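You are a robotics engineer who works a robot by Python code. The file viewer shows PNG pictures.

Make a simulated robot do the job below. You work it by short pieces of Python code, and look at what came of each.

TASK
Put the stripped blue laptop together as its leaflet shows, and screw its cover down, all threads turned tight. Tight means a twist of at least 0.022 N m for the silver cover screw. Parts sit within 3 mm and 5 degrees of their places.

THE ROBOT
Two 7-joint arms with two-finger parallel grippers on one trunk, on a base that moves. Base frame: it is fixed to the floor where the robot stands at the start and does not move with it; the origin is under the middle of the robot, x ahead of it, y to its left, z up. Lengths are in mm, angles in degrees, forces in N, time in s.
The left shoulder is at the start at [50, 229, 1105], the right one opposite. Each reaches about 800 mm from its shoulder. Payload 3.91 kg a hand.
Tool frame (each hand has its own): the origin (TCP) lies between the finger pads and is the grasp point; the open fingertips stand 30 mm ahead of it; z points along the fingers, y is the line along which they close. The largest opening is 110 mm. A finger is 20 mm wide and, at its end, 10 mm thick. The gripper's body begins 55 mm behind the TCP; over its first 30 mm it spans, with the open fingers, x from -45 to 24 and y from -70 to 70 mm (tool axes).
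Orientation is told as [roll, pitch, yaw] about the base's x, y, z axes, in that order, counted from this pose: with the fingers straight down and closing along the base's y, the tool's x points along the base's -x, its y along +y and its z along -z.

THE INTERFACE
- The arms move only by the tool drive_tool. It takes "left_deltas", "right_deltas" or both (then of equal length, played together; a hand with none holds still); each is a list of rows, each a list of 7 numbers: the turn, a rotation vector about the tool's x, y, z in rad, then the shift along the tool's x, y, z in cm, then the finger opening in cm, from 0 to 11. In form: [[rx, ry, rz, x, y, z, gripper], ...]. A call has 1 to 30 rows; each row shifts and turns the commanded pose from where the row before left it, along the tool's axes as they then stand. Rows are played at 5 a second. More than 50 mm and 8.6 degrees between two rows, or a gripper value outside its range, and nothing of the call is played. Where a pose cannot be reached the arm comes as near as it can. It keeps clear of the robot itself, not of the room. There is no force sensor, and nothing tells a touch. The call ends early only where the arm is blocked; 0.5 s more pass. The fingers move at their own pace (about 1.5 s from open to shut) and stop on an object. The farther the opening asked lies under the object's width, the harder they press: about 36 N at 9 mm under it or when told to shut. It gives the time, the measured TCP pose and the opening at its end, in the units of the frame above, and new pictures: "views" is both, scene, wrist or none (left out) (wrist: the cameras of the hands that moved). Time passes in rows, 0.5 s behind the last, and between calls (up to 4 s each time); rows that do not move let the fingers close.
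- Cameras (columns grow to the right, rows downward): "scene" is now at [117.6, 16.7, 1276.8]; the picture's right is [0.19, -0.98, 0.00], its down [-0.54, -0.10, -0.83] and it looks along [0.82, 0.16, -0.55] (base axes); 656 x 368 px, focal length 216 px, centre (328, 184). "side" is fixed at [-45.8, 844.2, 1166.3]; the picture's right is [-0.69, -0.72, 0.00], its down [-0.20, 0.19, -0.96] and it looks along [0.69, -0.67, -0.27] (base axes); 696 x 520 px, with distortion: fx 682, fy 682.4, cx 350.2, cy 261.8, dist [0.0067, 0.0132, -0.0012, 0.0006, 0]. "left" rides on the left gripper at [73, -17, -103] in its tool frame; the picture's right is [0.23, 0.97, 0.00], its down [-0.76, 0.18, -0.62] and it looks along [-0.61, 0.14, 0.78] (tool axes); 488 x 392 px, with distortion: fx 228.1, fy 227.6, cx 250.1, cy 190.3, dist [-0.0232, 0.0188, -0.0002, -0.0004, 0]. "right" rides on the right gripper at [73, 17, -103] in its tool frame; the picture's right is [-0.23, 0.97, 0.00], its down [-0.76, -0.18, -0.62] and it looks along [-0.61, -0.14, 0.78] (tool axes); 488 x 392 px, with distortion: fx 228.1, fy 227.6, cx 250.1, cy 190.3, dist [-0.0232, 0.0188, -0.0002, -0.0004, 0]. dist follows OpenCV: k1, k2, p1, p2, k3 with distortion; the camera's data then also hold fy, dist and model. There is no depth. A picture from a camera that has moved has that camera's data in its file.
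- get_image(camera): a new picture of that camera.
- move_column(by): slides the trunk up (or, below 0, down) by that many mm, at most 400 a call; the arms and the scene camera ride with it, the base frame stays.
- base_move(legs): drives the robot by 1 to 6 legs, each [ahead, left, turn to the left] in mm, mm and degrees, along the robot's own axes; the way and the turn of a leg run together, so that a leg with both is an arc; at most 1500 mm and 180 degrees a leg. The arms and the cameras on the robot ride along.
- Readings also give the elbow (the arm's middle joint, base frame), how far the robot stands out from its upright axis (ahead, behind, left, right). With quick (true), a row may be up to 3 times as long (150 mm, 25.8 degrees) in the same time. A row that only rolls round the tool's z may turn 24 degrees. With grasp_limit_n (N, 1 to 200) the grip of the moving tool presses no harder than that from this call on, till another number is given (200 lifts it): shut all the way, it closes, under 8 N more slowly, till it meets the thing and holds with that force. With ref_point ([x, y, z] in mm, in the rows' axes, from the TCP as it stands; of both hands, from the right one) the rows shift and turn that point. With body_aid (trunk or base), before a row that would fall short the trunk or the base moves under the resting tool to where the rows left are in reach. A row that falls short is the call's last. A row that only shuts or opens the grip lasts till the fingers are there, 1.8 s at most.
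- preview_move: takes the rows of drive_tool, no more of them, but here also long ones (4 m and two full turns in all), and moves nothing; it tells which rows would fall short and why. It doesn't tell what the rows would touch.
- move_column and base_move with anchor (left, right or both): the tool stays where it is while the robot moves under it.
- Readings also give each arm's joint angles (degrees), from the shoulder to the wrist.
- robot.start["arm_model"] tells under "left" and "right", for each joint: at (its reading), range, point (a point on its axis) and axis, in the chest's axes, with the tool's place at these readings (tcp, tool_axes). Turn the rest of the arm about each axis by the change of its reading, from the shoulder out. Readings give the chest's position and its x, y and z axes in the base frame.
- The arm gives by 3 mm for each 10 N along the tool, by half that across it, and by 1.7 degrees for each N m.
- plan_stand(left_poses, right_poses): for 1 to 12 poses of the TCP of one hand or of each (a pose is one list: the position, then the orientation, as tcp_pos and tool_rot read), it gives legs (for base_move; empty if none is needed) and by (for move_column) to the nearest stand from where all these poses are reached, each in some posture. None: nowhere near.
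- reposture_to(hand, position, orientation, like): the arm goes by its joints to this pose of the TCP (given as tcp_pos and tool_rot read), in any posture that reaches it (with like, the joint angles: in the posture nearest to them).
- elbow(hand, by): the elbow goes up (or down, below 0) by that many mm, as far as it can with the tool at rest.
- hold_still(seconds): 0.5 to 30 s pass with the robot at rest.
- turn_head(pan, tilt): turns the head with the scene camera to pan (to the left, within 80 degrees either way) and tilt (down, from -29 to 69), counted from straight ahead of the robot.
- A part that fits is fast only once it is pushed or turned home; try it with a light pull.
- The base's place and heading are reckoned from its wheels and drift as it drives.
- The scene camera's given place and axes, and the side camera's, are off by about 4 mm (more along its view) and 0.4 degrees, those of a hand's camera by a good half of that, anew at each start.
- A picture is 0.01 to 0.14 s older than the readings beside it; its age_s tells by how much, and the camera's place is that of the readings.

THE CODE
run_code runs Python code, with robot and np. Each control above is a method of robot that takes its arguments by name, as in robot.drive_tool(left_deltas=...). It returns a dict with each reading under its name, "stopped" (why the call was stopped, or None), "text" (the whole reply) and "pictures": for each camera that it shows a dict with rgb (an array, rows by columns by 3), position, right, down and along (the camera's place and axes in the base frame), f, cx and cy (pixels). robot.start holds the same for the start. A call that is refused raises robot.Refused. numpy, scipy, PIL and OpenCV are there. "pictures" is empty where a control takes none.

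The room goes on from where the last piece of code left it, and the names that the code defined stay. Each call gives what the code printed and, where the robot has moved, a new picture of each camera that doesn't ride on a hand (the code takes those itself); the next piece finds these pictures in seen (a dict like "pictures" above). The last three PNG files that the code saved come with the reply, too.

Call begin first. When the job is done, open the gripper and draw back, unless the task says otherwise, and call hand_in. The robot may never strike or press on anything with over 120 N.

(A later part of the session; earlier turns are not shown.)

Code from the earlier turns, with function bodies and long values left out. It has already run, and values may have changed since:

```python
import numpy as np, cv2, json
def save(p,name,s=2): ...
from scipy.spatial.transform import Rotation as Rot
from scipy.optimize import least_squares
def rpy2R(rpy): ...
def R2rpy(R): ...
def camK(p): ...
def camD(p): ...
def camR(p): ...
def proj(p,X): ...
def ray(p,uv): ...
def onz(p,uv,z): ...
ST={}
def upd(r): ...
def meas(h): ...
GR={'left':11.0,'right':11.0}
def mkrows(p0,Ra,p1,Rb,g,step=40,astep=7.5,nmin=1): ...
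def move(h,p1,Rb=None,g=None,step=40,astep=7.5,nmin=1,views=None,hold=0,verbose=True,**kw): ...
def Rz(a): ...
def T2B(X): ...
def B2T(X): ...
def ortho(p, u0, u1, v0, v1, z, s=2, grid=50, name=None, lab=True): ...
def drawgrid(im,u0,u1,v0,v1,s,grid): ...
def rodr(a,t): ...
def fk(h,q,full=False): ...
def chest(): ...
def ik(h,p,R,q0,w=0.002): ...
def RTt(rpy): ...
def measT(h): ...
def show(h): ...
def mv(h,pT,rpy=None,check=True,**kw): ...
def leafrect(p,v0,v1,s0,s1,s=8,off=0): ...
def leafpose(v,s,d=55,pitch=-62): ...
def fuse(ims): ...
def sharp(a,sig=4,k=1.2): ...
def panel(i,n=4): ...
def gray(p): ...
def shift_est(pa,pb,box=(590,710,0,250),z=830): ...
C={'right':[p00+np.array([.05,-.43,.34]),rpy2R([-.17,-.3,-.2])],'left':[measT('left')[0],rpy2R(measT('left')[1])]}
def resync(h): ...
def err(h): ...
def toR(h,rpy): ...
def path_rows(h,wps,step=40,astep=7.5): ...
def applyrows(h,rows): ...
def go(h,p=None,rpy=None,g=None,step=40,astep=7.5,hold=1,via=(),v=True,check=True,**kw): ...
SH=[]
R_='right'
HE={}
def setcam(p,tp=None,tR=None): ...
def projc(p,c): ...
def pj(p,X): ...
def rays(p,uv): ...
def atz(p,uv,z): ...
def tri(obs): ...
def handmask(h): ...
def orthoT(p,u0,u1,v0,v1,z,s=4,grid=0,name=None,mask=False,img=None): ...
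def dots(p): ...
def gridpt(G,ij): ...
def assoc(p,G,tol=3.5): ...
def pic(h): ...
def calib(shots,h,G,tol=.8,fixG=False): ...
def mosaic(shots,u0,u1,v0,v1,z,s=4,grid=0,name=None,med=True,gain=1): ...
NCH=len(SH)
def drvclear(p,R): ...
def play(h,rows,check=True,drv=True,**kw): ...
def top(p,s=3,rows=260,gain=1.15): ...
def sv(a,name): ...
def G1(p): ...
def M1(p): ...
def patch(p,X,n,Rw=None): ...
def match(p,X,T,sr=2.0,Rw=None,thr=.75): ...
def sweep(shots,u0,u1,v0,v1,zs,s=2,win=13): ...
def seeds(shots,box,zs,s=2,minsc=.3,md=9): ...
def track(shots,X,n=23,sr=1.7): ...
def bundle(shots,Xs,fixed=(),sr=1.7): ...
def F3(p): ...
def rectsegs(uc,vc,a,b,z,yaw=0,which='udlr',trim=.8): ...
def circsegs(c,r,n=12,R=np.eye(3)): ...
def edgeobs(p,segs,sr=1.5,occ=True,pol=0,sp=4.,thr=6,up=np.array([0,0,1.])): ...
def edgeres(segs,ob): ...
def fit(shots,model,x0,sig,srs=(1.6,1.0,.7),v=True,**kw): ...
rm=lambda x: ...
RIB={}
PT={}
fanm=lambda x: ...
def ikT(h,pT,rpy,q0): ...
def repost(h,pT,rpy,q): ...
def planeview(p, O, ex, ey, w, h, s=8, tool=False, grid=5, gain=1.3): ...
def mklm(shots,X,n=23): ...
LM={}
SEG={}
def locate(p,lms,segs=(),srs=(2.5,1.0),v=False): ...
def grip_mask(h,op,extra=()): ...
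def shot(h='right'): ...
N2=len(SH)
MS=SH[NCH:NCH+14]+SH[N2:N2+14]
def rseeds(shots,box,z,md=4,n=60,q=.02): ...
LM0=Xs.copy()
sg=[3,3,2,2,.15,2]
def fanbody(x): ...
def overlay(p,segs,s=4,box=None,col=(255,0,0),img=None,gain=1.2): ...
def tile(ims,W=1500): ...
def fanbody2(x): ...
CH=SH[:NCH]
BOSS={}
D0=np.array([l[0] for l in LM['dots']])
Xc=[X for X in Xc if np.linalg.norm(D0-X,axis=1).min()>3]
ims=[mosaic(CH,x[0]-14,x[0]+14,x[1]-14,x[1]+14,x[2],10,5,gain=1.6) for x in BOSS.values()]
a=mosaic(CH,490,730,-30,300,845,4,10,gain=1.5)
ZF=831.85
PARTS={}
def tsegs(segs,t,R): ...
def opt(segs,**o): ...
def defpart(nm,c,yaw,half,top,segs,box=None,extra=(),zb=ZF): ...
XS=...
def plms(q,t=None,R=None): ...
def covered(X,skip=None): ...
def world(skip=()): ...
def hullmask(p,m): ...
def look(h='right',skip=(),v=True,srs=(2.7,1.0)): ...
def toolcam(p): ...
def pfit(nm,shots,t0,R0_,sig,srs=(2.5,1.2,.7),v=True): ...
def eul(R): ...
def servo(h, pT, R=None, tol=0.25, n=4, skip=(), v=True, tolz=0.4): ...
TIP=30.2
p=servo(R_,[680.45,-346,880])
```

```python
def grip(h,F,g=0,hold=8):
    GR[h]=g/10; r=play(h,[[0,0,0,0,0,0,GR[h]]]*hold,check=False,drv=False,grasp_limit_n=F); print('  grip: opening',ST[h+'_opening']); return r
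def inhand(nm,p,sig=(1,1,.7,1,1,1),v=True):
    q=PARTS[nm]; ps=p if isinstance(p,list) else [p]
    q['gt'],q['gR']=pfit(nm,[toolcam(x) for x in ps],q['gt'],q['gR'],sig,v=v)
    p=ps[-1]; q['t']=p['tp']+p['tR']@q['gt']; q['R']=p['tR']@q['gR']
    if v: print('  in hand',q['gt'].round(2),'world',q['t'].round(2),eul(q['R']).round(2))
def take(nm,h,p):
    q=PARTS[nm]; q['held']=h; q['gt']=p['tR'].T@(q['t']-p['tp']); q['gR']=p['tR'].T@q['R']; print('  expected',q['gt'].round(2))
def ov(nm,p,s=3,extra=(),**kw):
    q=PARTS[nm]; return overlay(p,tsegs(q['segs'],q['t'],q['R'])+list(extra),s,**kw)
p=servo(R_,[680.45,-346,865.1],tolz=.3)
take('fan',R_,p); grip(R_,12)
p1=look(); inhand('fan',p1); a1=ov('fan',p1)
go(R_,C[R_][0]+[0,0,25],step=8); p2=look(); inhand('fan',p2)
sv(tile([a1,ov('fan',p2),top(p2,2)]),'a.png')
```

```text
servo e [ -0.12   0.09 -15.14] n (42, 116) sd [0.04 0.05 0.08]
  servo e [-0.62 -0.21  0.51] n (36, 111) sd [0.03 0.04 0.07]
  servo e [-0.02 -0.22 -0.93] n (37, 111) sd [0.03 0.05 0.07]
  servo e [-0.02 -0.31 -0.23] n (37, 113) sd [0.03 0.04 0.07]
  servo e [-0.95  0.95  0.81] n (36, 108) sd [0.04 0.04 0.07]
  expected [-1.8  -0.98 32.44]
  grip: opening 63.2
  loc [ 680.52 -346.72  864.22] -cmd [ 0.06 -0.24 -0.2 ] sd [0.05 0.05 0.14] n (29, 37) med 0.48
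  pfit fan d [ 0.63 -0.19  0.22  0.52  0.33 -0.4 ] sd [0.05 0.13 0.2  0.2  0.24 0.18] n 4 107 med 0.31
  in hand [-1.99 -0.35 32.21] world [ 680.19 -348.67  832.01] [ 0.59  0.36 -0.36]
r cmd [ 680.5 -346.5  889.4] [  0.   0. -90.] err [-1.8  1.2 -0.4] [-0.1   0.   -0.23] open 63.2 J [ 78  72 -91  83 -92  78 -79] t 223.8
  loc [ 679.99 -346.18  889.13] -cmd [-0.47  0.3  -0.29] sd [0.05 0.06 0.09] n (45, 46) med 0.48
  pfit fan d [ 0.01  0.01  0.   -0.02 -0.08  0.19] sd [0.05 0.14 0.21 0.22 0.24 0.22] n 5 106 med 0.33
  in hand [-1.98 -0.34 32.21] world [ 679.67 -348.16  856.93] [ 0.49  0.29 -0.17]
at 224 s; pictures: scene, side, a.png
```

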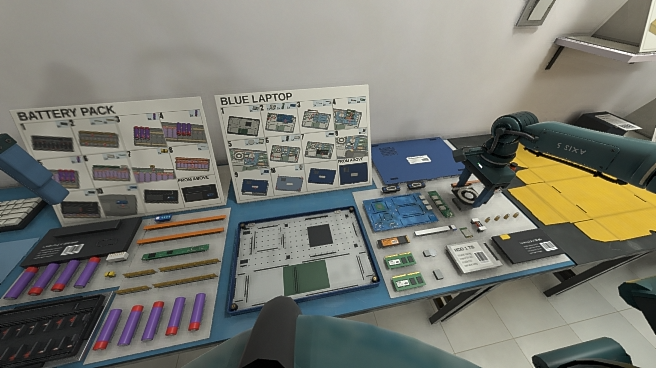

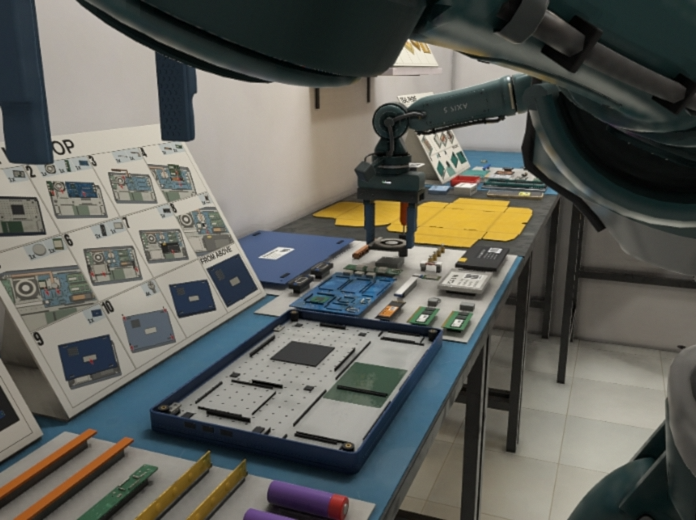

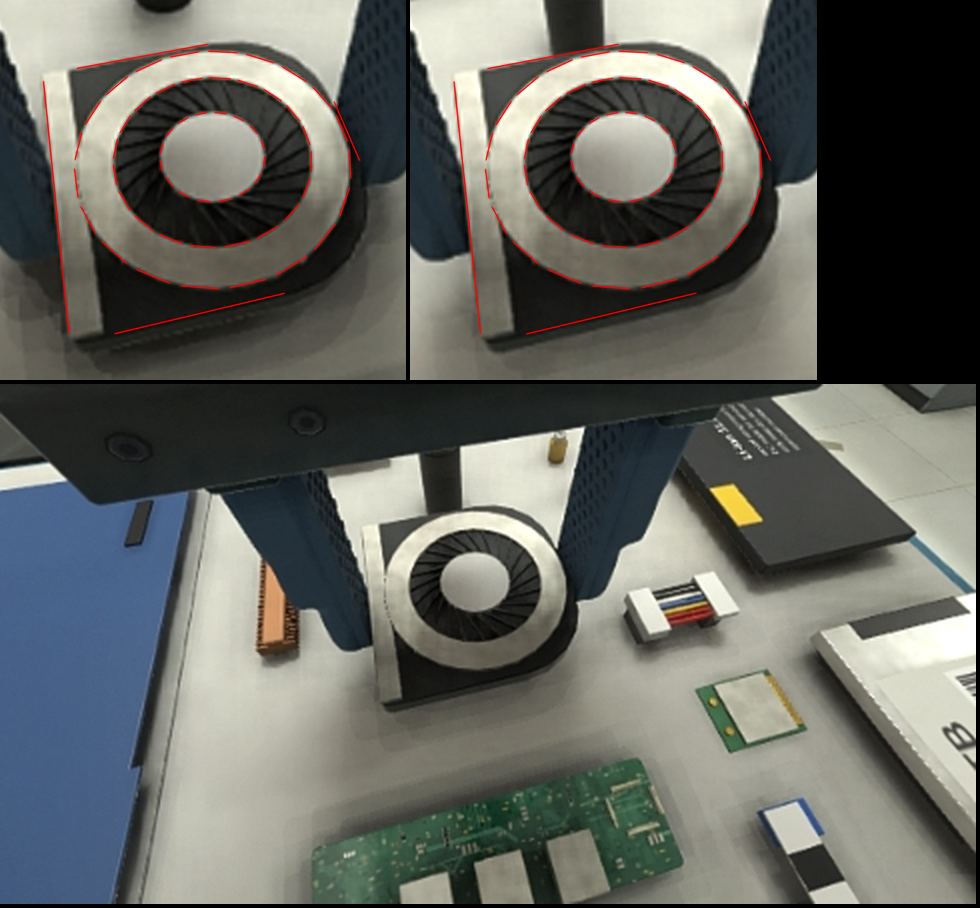

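```python
def tooltarget(nm,t,R):
    q=PARTS[nm]; Rt=R@q['gR'].T; return np.array(t,float)-Rt@q['gt'],Rt
def perr(nm,t,R):
    q=PARTS[nm]; return np.array(t,float)-q['t'],np.degrees(Rot.from_matrix(R@q['R'].T).as_rotvec())
def step(h,d,rot=None,**kw):
    R=C[h][1] if rot is None else Rot.from_rotvec(np.radians(rot)).as_matrix()@C[h][1]
    return go(h,C[h][0]+d,R,v=False,hold=kw.pop('hold',1),check=False,**kw)
def track1(nm,h,refit=False):
    p=look(h,v=False); q=PARTS[nm]
    if refit: inhand(nm,p,(.3,.3,.1,.15,.15,.3),v=False)
    q['t']=p['tp']+p['tR']@q['gt']; q['R']=p['tR']@q['gR']; return p
def approach(nm,t,R,hz,tol=.15,atol=.15,maxn=14,dz=1.5,refit=False,v=True):
    # go down to hz above the pose t in single small rows, mending the side error on the way
    h=PARTS[nm]['held']; t=np.array(t,float)
    for k in range(maxn):
        p=track1(nm,h,refit); e,a=perr(nm,t,R); above=-e[2]
        if v: print('  above %.2f'%above,'e',e[:2].round(2),'a',a.round(2),'n',p['n'],'sd',p['sd'].round(2))
        if above<hz+.9 and np.abs(e[:2]).max()<tol and abs(a[2])<atol: return p
        rem=above-hz
        d=-min(rem,dz if rem<5 else rem-3) if rem>1.25 else (1.3 if rem<.9 else -1.25)
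        rot=np.where(np.abs(a)>.07,a*.8,0); arm=PARTS[nm]['t']-p['tp']
        step(h,np.r_[e[:2]*.8,d]-np.cross(np.radians(rot),arm),rot)
    print('  NOT converged'); return None
TG={'fan':(np.array([666.1,217.42,829.35]),np.eye(3))}
pT,Rt=tooltarget('fan',*TG['fan'])
go(R_,pT+[0,0,35],Rt,via=[([680,-300,915],None,25),([670,200,915],None)])
p=look(); inhand('fan',p)
p=approach('fan',*TG['fan'],4.0)
def ribs(pre): return [s for k,x in RIB.items() if k.startswith(pre) for s in opt(rectsegs(*x,trim=0),col=(0,255,0))]
sv(tile([ov('fan',SH[-1],5,ribs('fan_')),top(SH[-1],1.8)]),'a.png')
```

```text
r cmd [666.3 219.7 896.5] [  0.3  -0.5 -90.1] err [-0.2 -0.  -1.7] [ 0.1   0.02 -0.27] open 63.2 J [ 80  -1 -93  76 -99  86 -12] t 227.8
  loc [667.26 220.3  895.5 ] -cmd [ 1.    0.62 -1.04] sd [0.06 0.06 0.1 ] n (35, 74) med 0.34
  pfit fan d [-0.02 -0.12 -0.14 -0.02 -0.03 -0.04] sd [0.04 0.14 0.21 0.21 0.24 0.18] n 5 108 med 0.49
  in hand [-2.1  -0.36 32.35] world [667.06 217.94 863.17] [ 0.02 -0.02 -0.26]
  above 33.82 e [-0.97 -0.53] a [-0.02  0.02  0.26] n (35, 74) sd [0.06 0.06 0.1 ]
  above 8.69 e [0.62 0.32] a [-0.03 -0.   -0.27] n (32, 60) sd [0.04 0.05 0.08]
  above 6.49 e [0.22 0.54] a [-0.06 -0.    0.23] n (32, 60) sd [0.04 0.05 0.09]
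  above 4.33 e [-0.03 -0.54] a [-0.04 -0.01  0.23] n (33, 60) sd [0.04 0.05 0.08]
  above 5.33 e [-0.97 -0.32] a [ 0.01 -0.3  -0.25] n (33, 61) sd [0.07 0.05 0.09]
  above 4.49 e [-0.01 -0.51] a [-0.05  0.01 -0.26] n (33, 63) sd [0.04 0.04 0.08]
  above 4.99 e [0.12 0.51] a [ 0.17 -0.07  0.32] n (31, 62) sd [0.07 0.06 0.1 ]
  above 3.90 e [-0.13  0.49] a [ 0.04  0.41 -0.12] n (33, 62) sd [0.05 0.04 0.08]
  above 5.50 e [0.96 0.32] a [-0.08 -0.04 -0.2 ] n (32, 61) sd [0.05 0.05 0.09]
  above 4.44 e [-0.42 -0.38] a [-0.01 -0.17  0.32] n (33, 63) sd [0.05 0.06 0.09]
  above 5.07 e [-0.39 -0.47] a [-0.01 -0.24 -0.2 ] n (33, 60) sd [0.06 0.05 0.09]
  above 4.11 e [-0.55 -0.3 ] a [ 0.03 -0.23 -0.16] n (32, 63) sd [0.06 0.05 0.09]
  above 4.77 e [-0.29  0.61] a [ 0.14 -0.04  0.38] n (31, 61) sd [0.07 0.06 0.1 ]
  above 6.88 e [0.73 0.42] a [ 0.08  0.52 -0.19] n (32, 60) sd [0.04 0.05 0.09]
  NOT converged
at 235 s; pictures: scene, side, a.png
```

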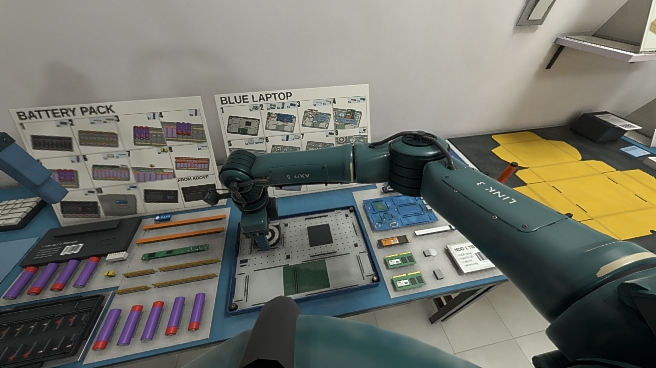

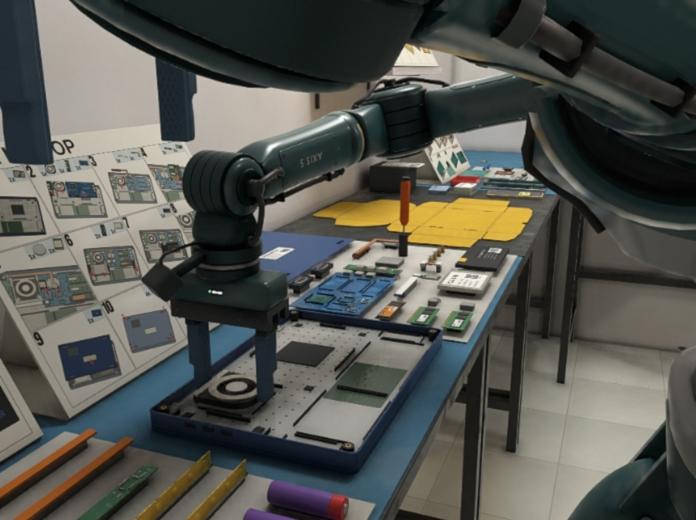

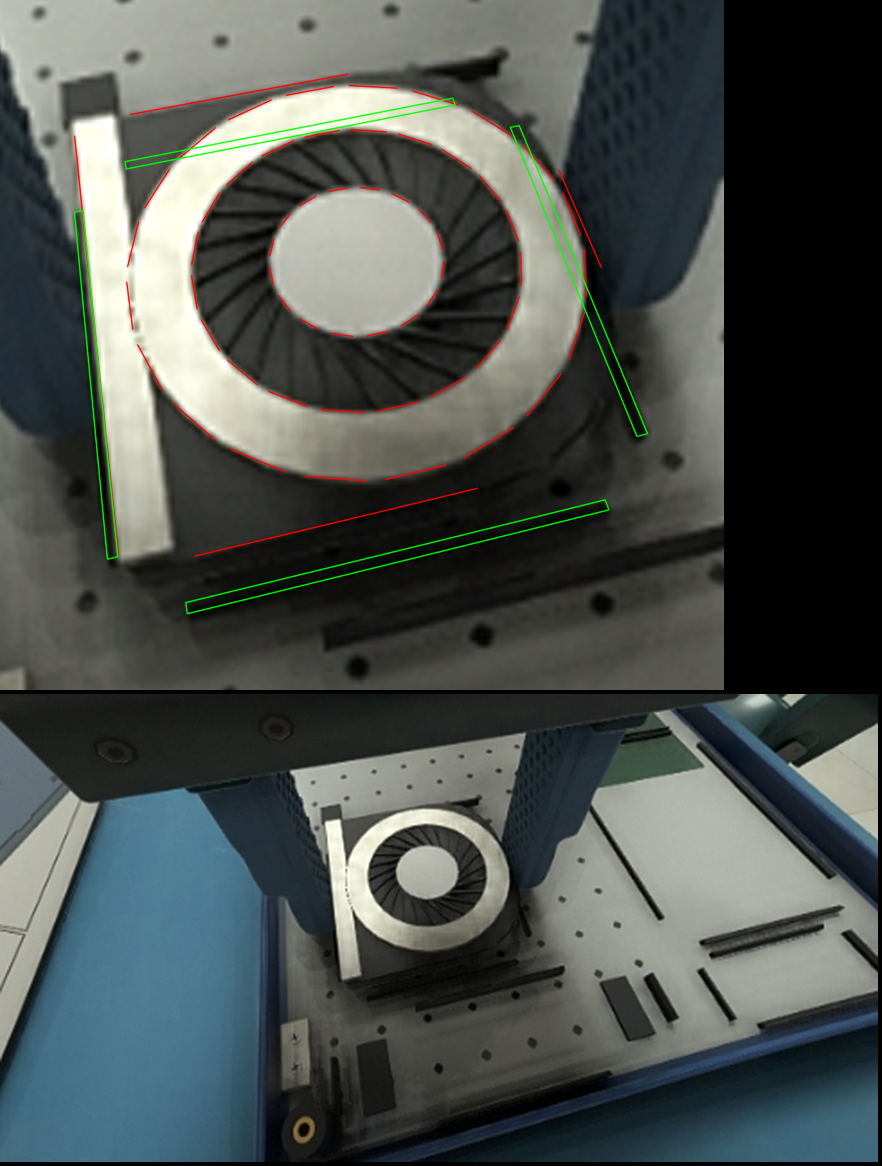

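```python
step(R_,np.array([0,0,10.]),hold=3)
def rep(tag):
    p=look(v=False); a=np.degrees(Rot.from_matrix(p['R']@p['cR'].T).as_rotvec())
    print(tag,'act-cmd',(p['tp']-p['cp']).round(2),'rot',a.round(2),'J',p['q'],'ch',B2T(p['chest'][0]).round(1),ST['time']); return p
rep('start'); upd(robot.hold_still(seconds=1)); rep('hold ')
for k in range(4):
    step(R_,np.array([0,0,-1.3])); rep('dn   ')
upd(robot.hold_still(seconds=1)); rep('hold ')
for k in range(4):
    step(R_,np.array([0,0,1.3])); rep('up   ')
upd(robot.hold_still(seconds=1)); rep('hold ')
for d in ([0,.3,-1.3],[0,-.3,-1.3],[.3,0,-1.3],[-.3,0,-1.3]):
    step(R_,np.array(d)); rep(str(d))
for k in range(2):
    step(R_,np.array([0,0,5.])); rep('up5  '); upd(robot.hold_still(seconds=1)); rep('hold ')
    step(R_,np.array([0,0,-5.])); rep('dn5  '); upd(robot.hold_still(seconds=1)); rep('hold ')
```

```text
start act-cmd [ 0.63  0.56 -1.03] rot [-0.14  0.13  0.26] J [78.7, -1.4, -94.3, 75.7, -100.4, 83.8, -12.2] ch [ 230.3  137.6 1166.3] 236.2
hold  act-cmd [ 0.64  0.55 -1.14] rot [-0.14  0.13  0.26] J [78.7, -1.4, -94.3, 75.7, -100.4, 83.7, -12.3] ch [ 230.3  137.6 1166.3] 237.2
dn    act-cmd [ 1.47  0.29 -1.64] rot [-0.14  0.13  0.26] J [78.6, -1.5, -94.4, 75.5, -100.5, 83.6, -12.5] ch [ 230.3  137.6 1166.3] 237.9
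dn    act-cmd [ 1.86  0.34 -1.78] rot [-0.14  0.13  0.26] J [78.5, -1.5, -94.5, 75.4, -100.6, 83.5, -12.5] ch [ 230.3  137.6 1166.3] 238.4
dn    act-cmd [ 1.73  0.29 -1.53] rot [-0.14  0.13  0.26] J [78.4, -1.5, -94.6, 75.3, -100.7, 83.4, -12.5] ch [ 230.3  137.6 1166.3] 238.9
dn    act-cmd [ 1.94  0.29 -1.57] rot [-0.14  0.13  0.26] J [78.2, -1.5, -94.6, 75.2, -100.8, 83.2, -12.6] ch [ 230.3  137.6 1166.3] 239.4
hold  act-cmd [ 1.89  0.34 -1.44] rot [-0.14  0.13  0.26] J [78.3, -1.5, -94.6, 75.2, -100.7, 83.2, -12.5] ch [ 230.3  137.6 1166.3] 240.4
up    act-cmd [ 1.82  0.4  -1.87] rot [-0.14  0.13  0.26] J [78.3, -1.5, -94.6, 75.3, -100.7, 83.3, -12.5] ch [ 230.3  137.6 1166.3] 240.9
up    act-cmd [ 1.52  0.26 -1.74] rot [-0.14  0.13  0.26] J [78.5, -1.5, -94.5, 75.4, -100.6, 83.4, -12.5] ch [ 230.3  137.6 1166.3] 241.5
up    act-cmd [ 1.98  0.22 -2.43] rot [-0.14  0.13  0.26] J [78.5, -1.5, -94.4, 75.5, -100.5, 83.5, -12.4] ch [ 230.3  137.6 1166.3] 241.9
up    act-cmd [ 1.4  -0.72 -1.27] rot [-0.14  0.13  0.26] J [78.7, -1.2, -94.3, 75.9, -100.4, 83.7, -12.3] ch [ 230.3  137.5 1166.3] 242.4
hold  act-cmd [ 1.22 -0.78 -1.32] rot [-0.14  0.13  0.26] J [78.7, -1.2, -94.3, 75.8, -100.4, 83.7, -12.3] ch [ 230.3  137.6 1166.3] 243.4
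[0, 0.3, -1.3] act-cmd [ 1.49 -0.12 -1.33] rot [-0.14  0.13  0.26] J [78.6, -1.4, -94.4, 75.5, -100.5, 83.6, -12.4] ch [ 230.3  137.6 1166.3] 243.9
[0, -0.3, -1.3] act-cmd [ 1.89  0.21 -2.34] rot [-0.14  0.13  0.26] J [78.4, -1.5, -94.5, 75.4, -100.6, 83.4, -12.5] ch [ 230.3  137.6 1166.3] 244.4
[0.3, 0, -1.3] act-cmd [ 1.53  0.23 -1.18] rot [-0.14  0.13  0.26] J [78.4, -1.5, -94.5, 75.4, -100.6, 83.4, -12.5] ch [ 230.3  137.6 1166.3] 244.9
[-0.3, 0, -1.3] act-cmd [ 1.98  0.12 -1.14] rot [-0.14  0.13  0.26] J [78.3, -1.5, -94.6, 75.3, -100.7, 83.3, -12.5] ch [ 230.3  137.6 1166.3] 245.4
up5   act-cmd [ 0.93  0.86 -0.98] rot [-0.14  0.13  0.26] J [78.7, -1.5, -94.3, 75.6, -100.4, 83.7, -12.3] ch [ 230.3  137.6 1166.3] 246.0
hold  act-cmd [ 1.21  0.7  -1.17] rot [-0.14  0.13  0.26] J [78.7, -1.5, -94.3, 75.6, -100.4, 83.7, -12.3] ch [ 230.3  137.6 1166.3] 247.0
dn5   act-cmd [ 1.26  0.45 -1.48] rot [-0.14  0.13  0.26] J [78.2, -1.6, -94.7, 75.3, -100.7, 83.2, -12.5] ch [ 230.3  137.6 1166.3] 247.6
hold  act-cmd [ 1.16  0.57 -1.34] rot [-0.14  0.13  0.26] J [78.3, -1.6, -94.7, 75.3, -100.7, 83.2, -12.5] ch [ 230.3  137.6 1166.3] 248.6
up5   act-cmd [ 1.41  0.69 -1.45] rot [-0.14  0.13  0.26] J [78.7, -1.5, -94.3, 75.6, -100.4, 83.7, -12.3] ch [ 230.2  137.6 1166.3] 249.1
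hold  act-cmd [ 1.74  0.46 -2.06] rot [-0.14  0.13  0.26] J [78.7, -1.5, -94.3, 75.6, -100.4, 83.7, -12.3] ch [ 230.3  137.6 1166.3] 250.1
dn5   act-cmd [ 1.45  0.54 -0.97] rot [-0.14  0.13  0.26] J [78.3, -1.5, -94.7, 75.3, -100.7, 83.2, -12.5] ch [ 230.3  137.6 1166.3] 250.7
hold  act-cmd [ 1.57  0.43 -1.43] rot [-0.14  0.13  0.26] J [78.3, -1.5, -94.7, 75.3, -100.7, 83.2, -12.5] ch [ 230.3  137.6 1166.3] 251.7
at 252 s; pictures: scene, side
```

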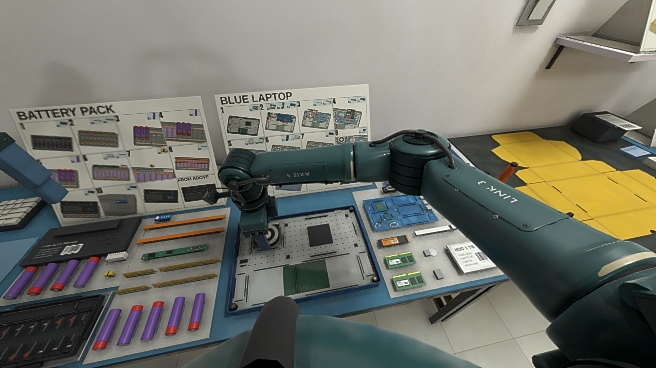

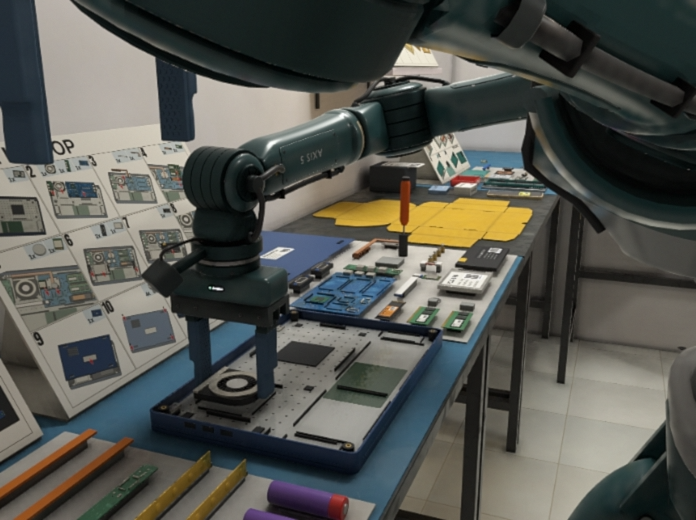

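```python
def locate(p,lms,segs=(),srs=(2.5,1.0),v=False):
    tp0=p.get('prior',.6*p['cp']+.4*p['tcp']); x=np.zeros(6)
    Rp=Rot.from_matrix([p['R'],p['cR']]).mean([.6,.4]).as_matrix() if not p.get('contact') else p['R']
    def st(x): setcam(p,tp0+x[:3],Rot.from_rotvec(np.radians(x[3:])).as_matrix()@Rp)
    for sr in srs:
        st(x); Xs=[];uv=[]
        if len(lms):
            A=np.array([l[0] for l in lms]); c=(A-p['pos'])@p['Rc'].T; q=projc(p,c)
            for i in np.where((c[:,2]>20)&(np.abs(c[:,0])<1.3*c[:,2])&(q[:,0]>2)&(q[:,0]<486)&(q[:,1]>2)&(q[:,1]<300))[0]:
                m=match(p,lms[i][0],lms[i][1],sr,lms[i][2] if len(lms[i])>2 else None)
                if m is not None: Xs.append(lms[i][0]); uv.append(m[0])
        ob=edgeobs(p,segs,min(sr,1.8),sp=6,thr=10) if len(segs) else []
        obt=[(o[0],p['Rc']@o[2]) for o in ob]
        def f(x):
            st(x); r=[x[:3]/1.2,x[3:]/.1]
            if Xs: r.append((pj(p,Xs)-np.array(uv)).ravel()/.17)
            if ob: r.append(edgeres(segs,[(k,p['pos'],p['Rc'].T@d) for k,d in obt])/.3)
            return np.concatenate(r)
        s=least_squares(f,x,loss='soft_l1'); x=s.x
        if sr==srs[-1]: s=least_squares(f,x,loss='cauchy',f_scale=1.5); x=s.x
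    r=f(x); J=s.jac; p['sd']=np.sqrt(np.diag(np.linalg.inv(J.T@J+np.diag([.1]*3+[10]*3))))[:3]; p['n']=(len(Xs),len(ob)); p['med']=np.median(np.abs(r[6:])) if len(r)>6 else 9; p['lmX']=Xs; p['lmr']=r[6:6+2*len(Xs)]*.17
    if v: print('  loc',p['tp'].round(2),'-cmd',(p['tp']-p['cp']).round(2),'sd',p['sd'].round(2),'n',p['n'],'med %.2f'%p['med'])
    return p
for k in range(10):
    upd(robot.hold_still(seconds=.5)); p=look(v=False)
    a=np.degrees(Rot.from_matrix(p['tR']@p['cR'].T).as_rotvec()); s1=(p['tp']-p['cp']).round(2)
    q=dict(p); locate(q,LM['dots']); b=np.degrees(Rot.from_matrix(q['tR']@p['cR'].T).as_rotvec())
    print(s1,a.round(2),p['n'],'dots',(q['tp']-p['cp']).round(2),b.round(2),q['n'],'read',(p['tcp']-p['cp']).round(1),p['q'],p['age_s'])
```

```text
[ 1.24  0.34 -1.11] [-0.16  0.16  0.14] (31, 61) dots [ 1.16  0.29 -1.04] [-0.09  0.04  0.16] (16, 0) read [ 0.6  1.  -0.9] [78.3, -1.5, -94.7, 75.3, -100.7, 83.2, -12.5] 0.041
[ 1.23  0.36 -1.11] [-0.16  0.15  0.14] (31, 61) dots [ 1.16  0.3  -1.03] [-0.09  0.05  0.15] (16, 0) read [ 0.6  1.  -0.9] [78.3, -1.5, -94.7, 75.3, -100.7, 83.2, -12.5] 0.052
[ 1.23  0.38 -1.16] [-0.19  0.2   0.14] (30, 62) dots [ 1.14  0.32 -1.04] [-0.09  0.05  0.16] (16, 0) read [ 0.6  1.  -0.9] [78.3, -1.5, -94.7, 75.3, -100.7, 83.2, -12.5] 0.03
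[ 1.22  0.39 -1.15] [-0.19  0.19  0.14] (30, 62) dots [ 1.13  0.32 -1.03] [-0.09  0.05  0.16] (16, 0) read [ 0.6  1.  -0.9] [78.3, -1.5, -94.7, 75.3, -100.7, 83.2, -12.5] 0.041
[ 1.23  0.39 -1.15] [-0.19  0.19  0.14] (30, 62) dots [ 1.14  0.32 -1.03] [-0.09  0.05  0.16] (16, 0) read [ 0.6  1.  -0.9] [78.3, -1.5, -94.7, 75.3, -100.7, 83.2, -12.5] 0.052
[ 1.23  0.36 -1.14] [-0.16  0.18  0.14] (31, 61) dots [ 1.15  0.32 -1.04] [-0.09  0.05  0.16] (16, 0) read [ 0.6  1.  -0.9] [78.3, -1.5, -94.7, 75.3, -100.7, 83.2, -12.5] 0.03
[ 1.22  0.36 -1.14] [-0.16  0.16  0.14] (31, 62) dots [ 1.15  0.32 -1.05] [-0.09  0.05  0.16] (16, 0) read [ 0.6  1.  -0.9] [78.3, -1.5, -94.7, 75.3, -100.7, 83.2, -12.5] 0.041
[ 1.26  0.4  -1.19] [-0.21  0.23  0.14] (30, 62) dots [ 1.14  0.33 -1.03] [-0.09  0.05  0.16] (16, 0) read [ 0.6  1.  -0.9] [78.3, -1.5, -94.7, 75.3, -100.7, 83.2, -12.5] 0.052
[ 1.23  0.36 -1.14] [-0.17  0.18  0.14] (32, 61) dots [ 1.15  0.31 -1.03] [-0.09  0.05  0.16] (16, 0) read [ 0.6  1.  -0.9] [78.3, -1.5, -94.7, 75.3, -100.7, 83.2, -12.5] 0.029
[ 1.25  0.39 -1.2 ] [-0.22  0.23  0.14] (30, 61) dots [ 1.14  0.31 -1.04] [-0.09  0.05  0.16] (16, 0) read [ 0.6  1.  -0.9] [78.3, -1.5, -94.7, 75.3, -100.7, 83.2, -12.5] 0.04
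at 257 s; pictures: scene, side
```

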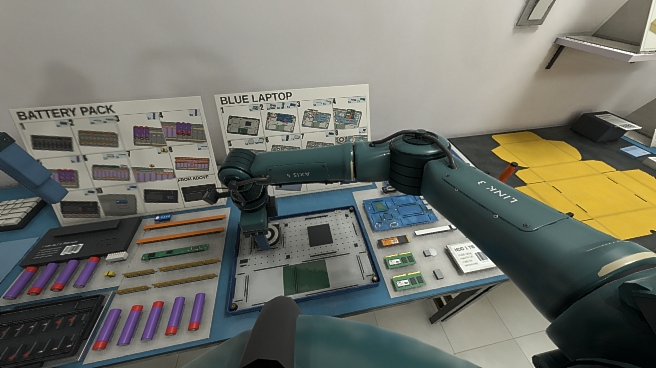

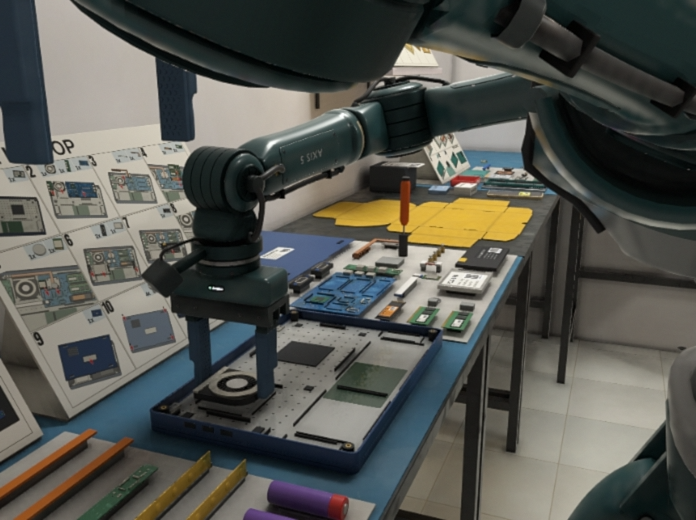

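```python
def quick():
    p=shot(); p['mask']=hullmask(p,p['mask']); locate(p,world()[0]); return p
for d in ([0,0,-1.3],[0,0,-1.3],[.3,0,1.3],[-.3,0,1.3],[0,.3,-1.3],[0,-.3,-1.3],[0,0,4]):
    step(R_,np.array(d,float),hold=0); t0=ST['time']; out=[]
    for k in range(7):
        p=quick(); out.append(p['tp']-p['cp'])
        upd(robot.hold_still(seconds=.5))
    print(d,ST['time']-t0); print(np.array(out).T)
```

```text
[0, 0, -1.3] 3.6000000000000227
[[ 1.32  1.22  1.21  1.25  1.25  1.26  1.25]
 [ 0.32  0.37  0.38  0.34  0.33  0.33  0.33]
 [-1.28 -1.35 -1.31 -1.31 -1.32 -1.32 -1.33]]
[0, 0, -1.3] 3.599999999999966
[[ 0.38  0.28  0.3   0.31  0.31  0.31  0.32]
 [ 0.47  0.51  0.48  0.48  0.5   0.48  0.49]
 [-1.09 -1.16 -1.14 -1.13 -1.14 -1.12 -1.13]]
[0.3, 0, 1.3] 3.5
[[ 0.49  0.5   0.53  0.49  0.48  0.47  0.47]
 [ 0.44  0.33  0.3   0.31  0.32  0.35  0.34]
 [-1.37 -1.17 -1.21 -1.22 -1.21 -1.22 -1.22]]
[-0.3, 0, 1.3] 3.599999999999966
[[ 0.7   0.79  0.84  0.81  0.79  0.78  0.78]
 [ 0.4   0.3   0.25  0.28  0.3   0.31  0.31]
 [-1.67 -1.58 -1.62 -1.61 -1.6  -1.63 -1.62]]
[0, 0.3, -1.3] 3.599999999999966
[[ 0.89  0.8   0.78  0.79  0.82  0.83  0.82]
 [-0.07  0.01  0.07  0.05  0.03  0.01  0.01]
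 [-1.4  -1.47 -1.46 -1.44 -1.43 -1.44 -1.44]]
[0, -0.3, -1.3] 3.599999999999966
[[ 0.86  0.81  0.79  0.81  0.82  0.83  0.83]
 [ 0.22  0.33  0.37  0.35  0.32  0.32  0.32]
 [-1.21 -1.3  -1.26 -1.26 -1.26 -1.26 -1.27]]
[0, 0, 4] 3.599999999999966
[[ 0.79  0.86  0.86  0.83  0.83  0.83  0.83]
 [ 0.31  0.24  0.25  0.27  0.28  0.27  0.27]
 [-1.32 -1.37 -1.4  -1.4  -1.38 -1.39 -1.38]]
at 285 s; pictures: scene, side
```

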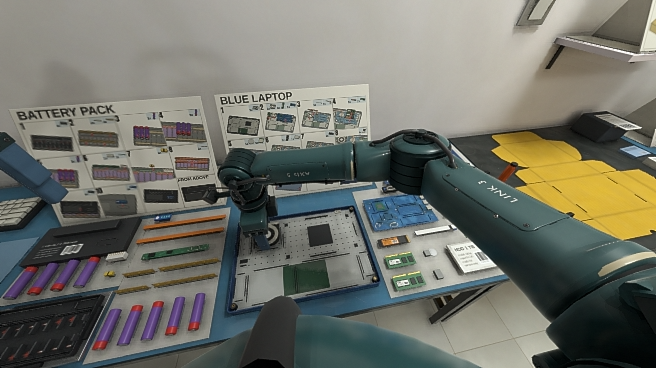

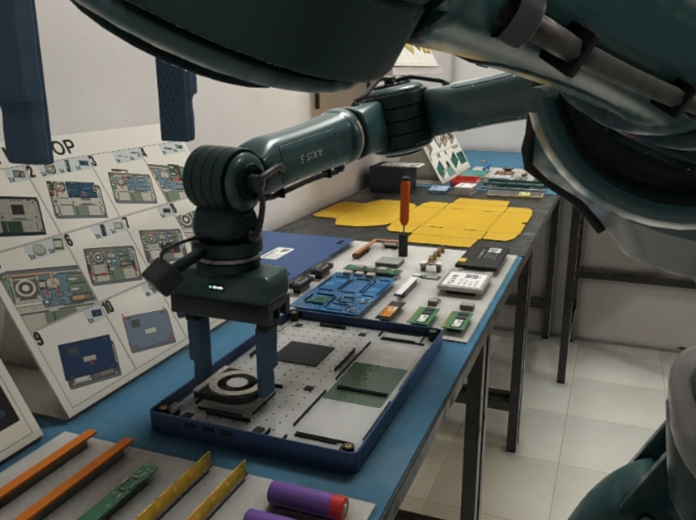

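```python
def approach(nm,t,R,hz,tol=.18,atol=.22,maxn=16,dz=1.4,refit=False,v=True):
    h=PARTS[nm]['held']; t=np.array(t,float)
    for k in range(maxn):
        p=track1(nm,h,refit); e,a=perr(nm,t,R); above=-e[2]
        if v: print('  above %.2f'%above,'e',e[:2].round(2),'a',a.round(2),'n',p['n'],'sd',p['sd'].round(2))
        if above<hz+1.0 and (np.abs(e[:2])<tol).all() and abs(a[2])<atol: return p
        rem=above-hz
        d=(-min(rem,dz) if rem<5.5 else -(rem-4.2)) if rem>1.2 else (1.3 if rem<.95 else -1.2)
        rot=np.where(np.abs(a)>[.3,.3,atol*.6],a*.7,0); arm=PARTS[nm]['t']-p['tp']
        gain=1. if rem>5.5 else .7
        step(h,np.r_[e[:2]*gain,d]-np.cross(np.radians(rot),arm),rot,hold=2)
    print('  NOT converged'); return None
p=look(); inhand('fan',p,(.5,.5,.1,.2,.2,.5))
p=approach('fan',*TG['fan'],3.4)
```

```text
loc [666.34 220.   872.35] -cmd [ 0.98  0.33 -1.56] sd [0.06 0.06 0.12] n (31, 61) med 0.45
  pfit fan d [ 0.02  0.02  0.03  0.01  0.   -0.16] sd [0.04 0.07 0.09 0.12 0.16 0.15] n 5 107 med 0.51
  in hand [-2.08 -0.34 32.32] world [666.02 217.66 840.05] [0.02 0.27 0.01]
  above 10.74 e [ 0.08 -0.24] a [-0.04 -0.23 -0.01] n (31, 60) sd [0.06 0.06 0.12]
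  above 8.20 e [-0.05 -0.2 ] a [-0.13 -0.01 -0.03] n (31, 60) sd [0.04 0.05 0.08]
  above 7.01 e [-0.02 -0.24] a [-0.1   0.   -0.05] n (32, 62) sd [0.04 0.05 0.08]
  above 5.89 e [-0.01 -0.27] a [-0.13  0.01 -0.04] n (33, 60) sd [0.04 0.05 0.08]
  above 4.21 e [0.14 0.59] a [-0.11 -0.16 -0.01] n (31, 61) sd [0.05 0.05 0.09]
  above 5.11 e [-0.04 -0.25] a [-0.12 -0.01 -0.02] n (33, 59) sd [0.04 0.04 0.07]
  above 3.54 e [0.1  0.52] a [-0.1  -0.09 -0.01] n (31, 61) sd [0.05 0.04 0.09]
  above 5.18 e [0.15 0.52] a [-0.11 -0.09  0.01] n (31, 61) sd [0.05 0.05 0.08]
  above 3.14 e [-1.19 -0.21] a [-0.08 -0.13 -0.01] n (32, 63) sd [0.05 0.04 0.09]
  above 4.90 e [ 0.16 -0.63] a [-0.13  0.01 -0.02] n (33, 62) sd [0.04 0.04 0.08]
  above 3.82 e [0.37 0.35] a [-0.12 -0.06 -0.01] n (32, 62) sd [0.04 0.04 0.08]
  above 4.71 e [0.43 0.35] a [-0.13 -0.04 -0.02] n (32, 61) sd [0.04 0.04 0.08]
  above 3.59 e [ 0.06 -0.54] a [-0.09 -0.08 -0.01] n (31, 63) sd [0.04 0.04 0.08]
  above 4.47 e [0.42 0.31] a [-0.1  -0.09 -0.01] n (32, 61) sd [0.05 0.04 0.08]
  above 2.93 e [-0.07 -0.23] a [-0.08 -0.08 -0.02] n (31, 63) sd [0.04 0.04 0.09]
  above 4.47 e [-0.01 -0.16] a [-0.12 -0.05 -0.01] n (33, 61) sd [0.04 0.04 0.08]
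  NOT converged
at 296 s; pictures: scene, side
```

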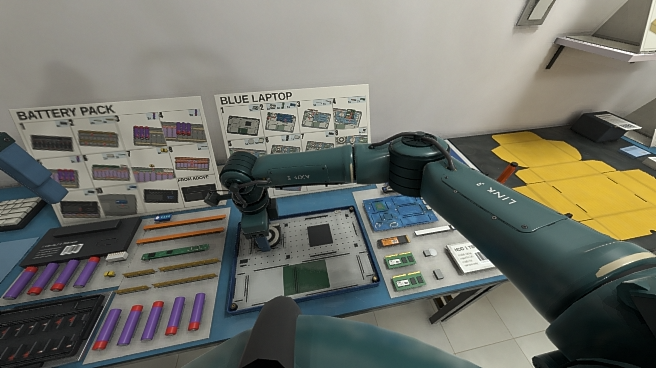

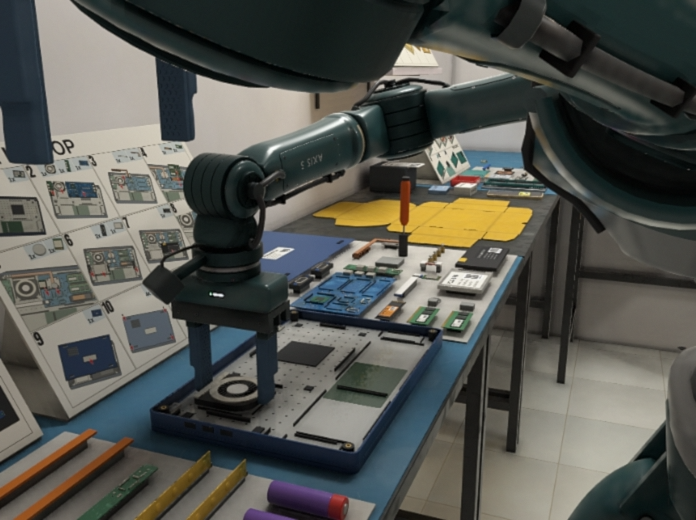

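```python
def status(nm,t,R,refit=True,tag=''):
    h=PARTS[nm]['held']; p=look(h,v=False)
    if refit: inhand(nm,p,(.4,.4,.15,.5,.5,.4),v=False)
    else: q=PARTS[nm]; q['t']=p['tp']+p['tR']@q['gt']; q['R']=p['tR']@q['gR']
    e,a=perr(nm,t,R); print(' ',tag,'above %.2f'%-e[2],'e',e[:2].round(2),'a',a.round(2),'act-cmd',(p['tp']-p['cp']).round(2),'gt',PARTS[nm]['gt'].round(2),'op',p['open']); return p,e,a
for k in range(4):
    step(R_,np.array([0,0,-1.4]),hold=2); p,e,a=status('fan',*TG['fan'])
    if (p['tp']-p['cp'])[2]>0.3: break
sv(tile([ov('fan',p,5,ribs('fan_'))]),'a.png')
```

```text
above 1.75 e [-0.09 -0.22] a [-0.09 -0.19 -0.01] act-cmd [ 0.7   0.57 -1.72] gt [-2.05 -0.33 32.27] op 63.2
   above 0.79 e [-0.02 -0.2 ] a [-0.15 -0.26 -0.01] act-cmd [ 0.68  0.51 -1.31] gt [-2.02 -0.33 32.23] op 63.2
   above 0.84 e [-0.19 -0.29] a [-0.28 -0.32 -0.09] act-cmd [0.88 0.53 0.12] gt [-2.01 -0.34 32.21] op 63.2
   above 0.66 e [-0.17 -0.27] a [-0.36 -0.48 -0.07] act-cmd [0.96 0.45 1.32] gt [-1.99 -0.33 32.2 ] op 63.2
at 299 s; pictures: scene, side, a.png
```

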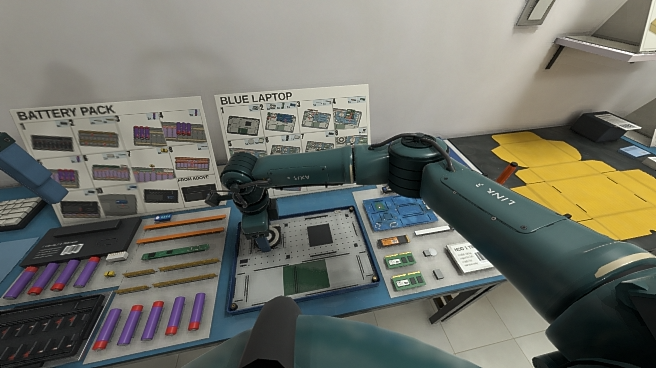

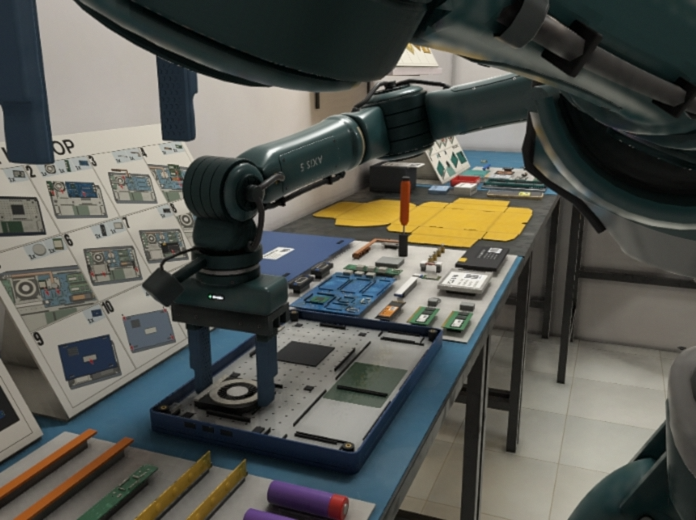

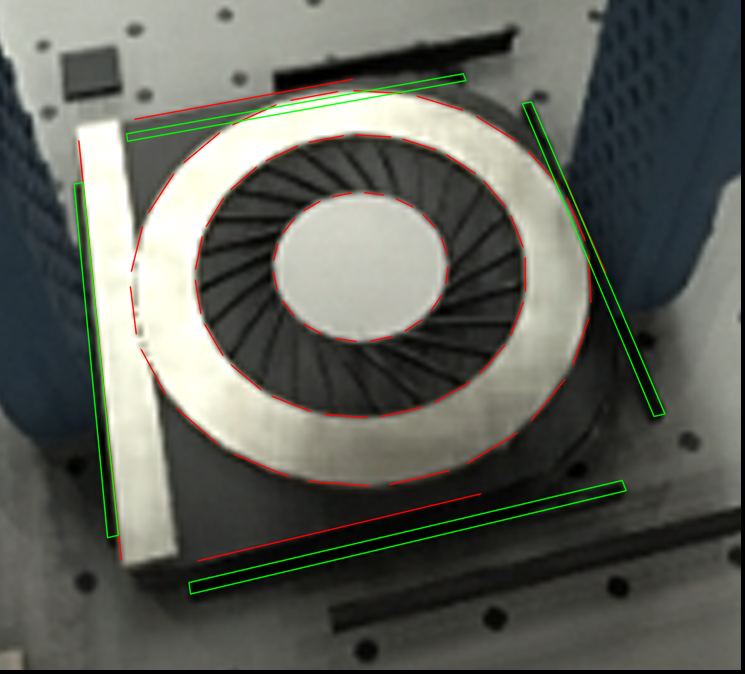

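```python
def release(nm,op,up=25,hold=5):
    h=PARTS[nm]['held']; GR[h]=op/10; play(h,[[0,0,0,0,0,0,GR[h]]]*hold,check=False); PARTS[nm]['held']=None
    go(h,C[h][0]+[0,0,up],v=False,step=10,hold=2)
def measure(nm,ps,tg=None,sig=(1,1,1,1,1,1),guess=None):
    q=PARTS[nm]
    if guess is not None: q['t'],q['R']=guess
    q['t'],q['R']=pfit(nm,ps,q['t'],q['R'],sig)
    if tg is not None: e,a=perr(nm,*tg); print(' ',nm,'off by',(-e).round(2),'deg',(-a).round(2),'at',q['t'].round(2))
def views(nm,poses,h='right',op=None):
    ps=[]
    for pp,rp in poses:
        go(h,pp,rp,v=False,hold=2,g=op); ps.append(look(h,skip=(nm,),v=False))
    return ps
step(R_,np.array([0,0,2.4]))
release('fan',72)
ps=views('fan',[([660,190,890],[0,0,-90]),([690,217,890],[0,0,-20]),([640,200,890],[0,0,-150])],op=100)
measure('fan',ps,TG['fan'])
sv(tile([ov('fan',p,3.5,ribs('fan_')) for p in ps]),'a.png')
```

```text
pfit fan d [ 0.15 -0.56 -0.7  -0.47 -1.07 -0.02] sd [0.02 0.03 0.06 0.17 0.17 0.1 ] n 13 385 med 0.45
  fan off by [ 0.31 -0.29 -0.04] deg [-0.11 -0.59  0.05] at [666.41 217.13 829.31]
at 309 s; pictures: scene, side, a.png
```

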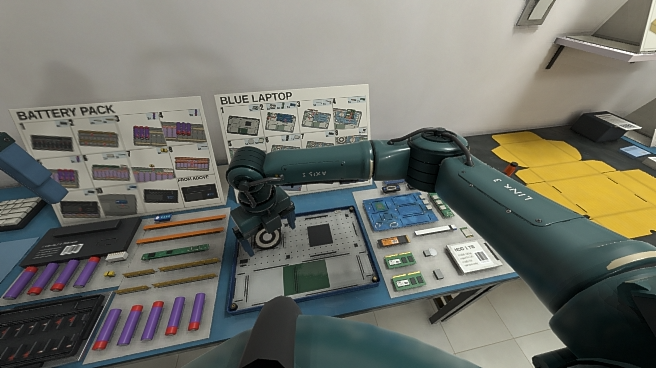

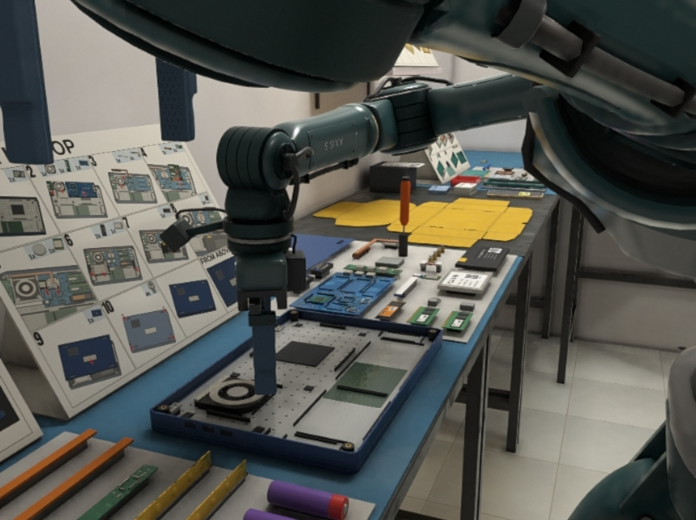

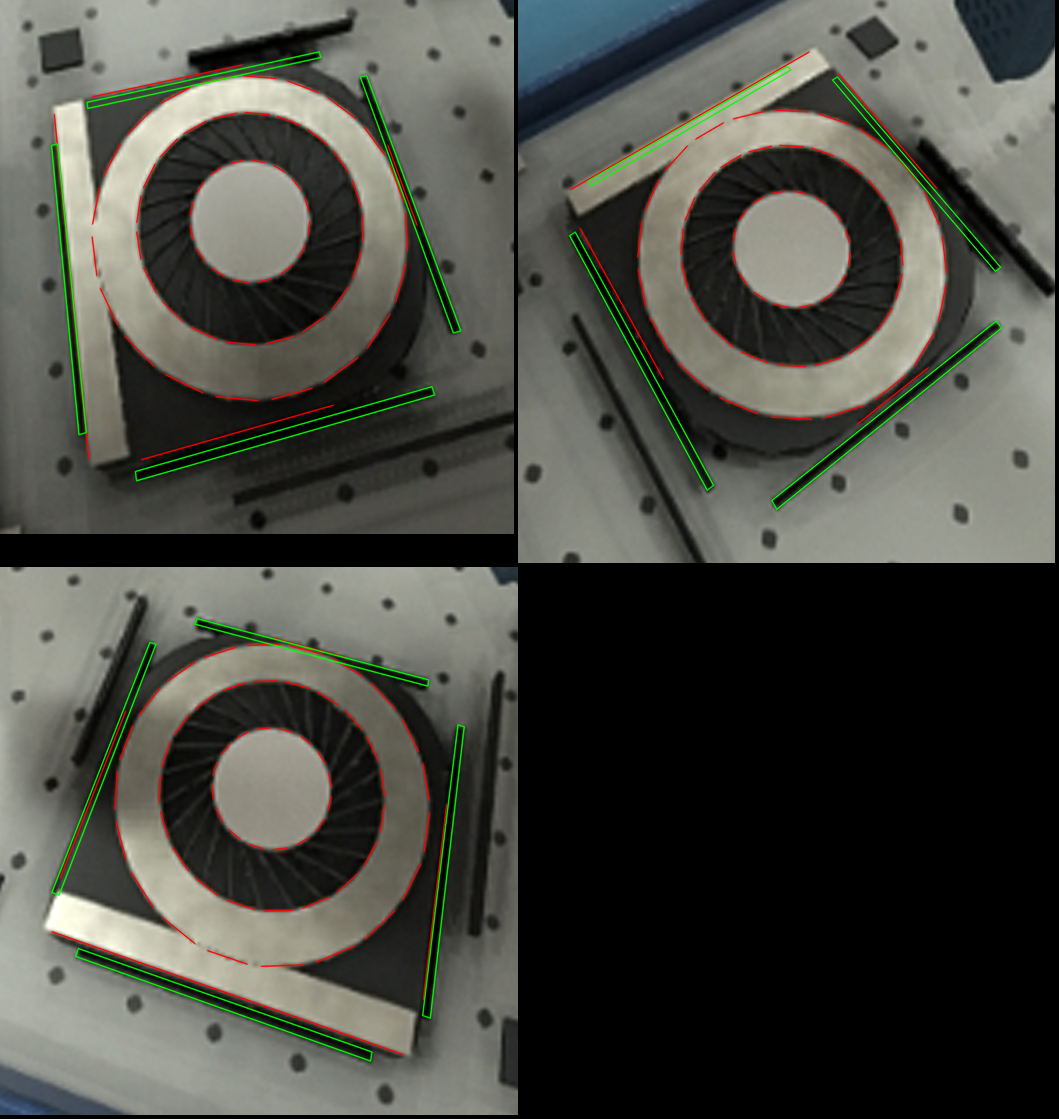

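```python
def press(h,uv,ztop,yaw,op,depth=3.5,skip=(),clear=14,R=None):
    R=[0,0,yaw] if R is None else R
    z=ztop+TIP
    go(h,[uv[0],uv[1],max(z+clear,min(C[h][0][2],z+30))],R,g=op,v=False,hold=1)
    go(h,[uv[0],uv[1],z+5],v=False,hold=4 if abs(ST[h+'_opening']-op)>3 else 1)
    p=look(h,skip,v=False); e=np.array([uv[0],uv[1],z])-p['tp']
    go(h,C[h][0]+e+[0,0,-depth],step=3,v=False,hold=2)
    p2=look(h,skip,v=False); b=(p2['tp']-p2['cp'])-(p['tp']-p['cp'])
    print('  press: tips at z %.2f (top %.2f) xy'%(p2['tp'][2]-TIP,ztop),(p2['tp'][:2]-uv).round(2),'force ~%.0f N'%(b[2]*3.3))
    go(h,C[h][0]+[0,0,depth+clear],step=10,v=False); return p2
press(R_,(664.2,217.3),837.85,-90,42,skip=('fan',))
ps=views('fan',[([660,190,890],[0,0,-90]),([690,217,890],[0,0,-20])],op=100)
measure('fan',ps,TG['fan'])
```

```text
press: tips at z 837.59 (top 837.85) xy [-0.27  0.89] force ~11 N
  pfit fan d [-0.32  0.36  0.19  0.08 -0.39 -0.01] sd [0.03 0.04 0.1  0.19 0.21 0.11] n 8 262 med 0.42
  fan off by [-0.01  0.08  0.14] deg [-0.03 -0.97  0.04] at [666.09 217.5  829.49]
at 319 s; pictures: scene, side
```

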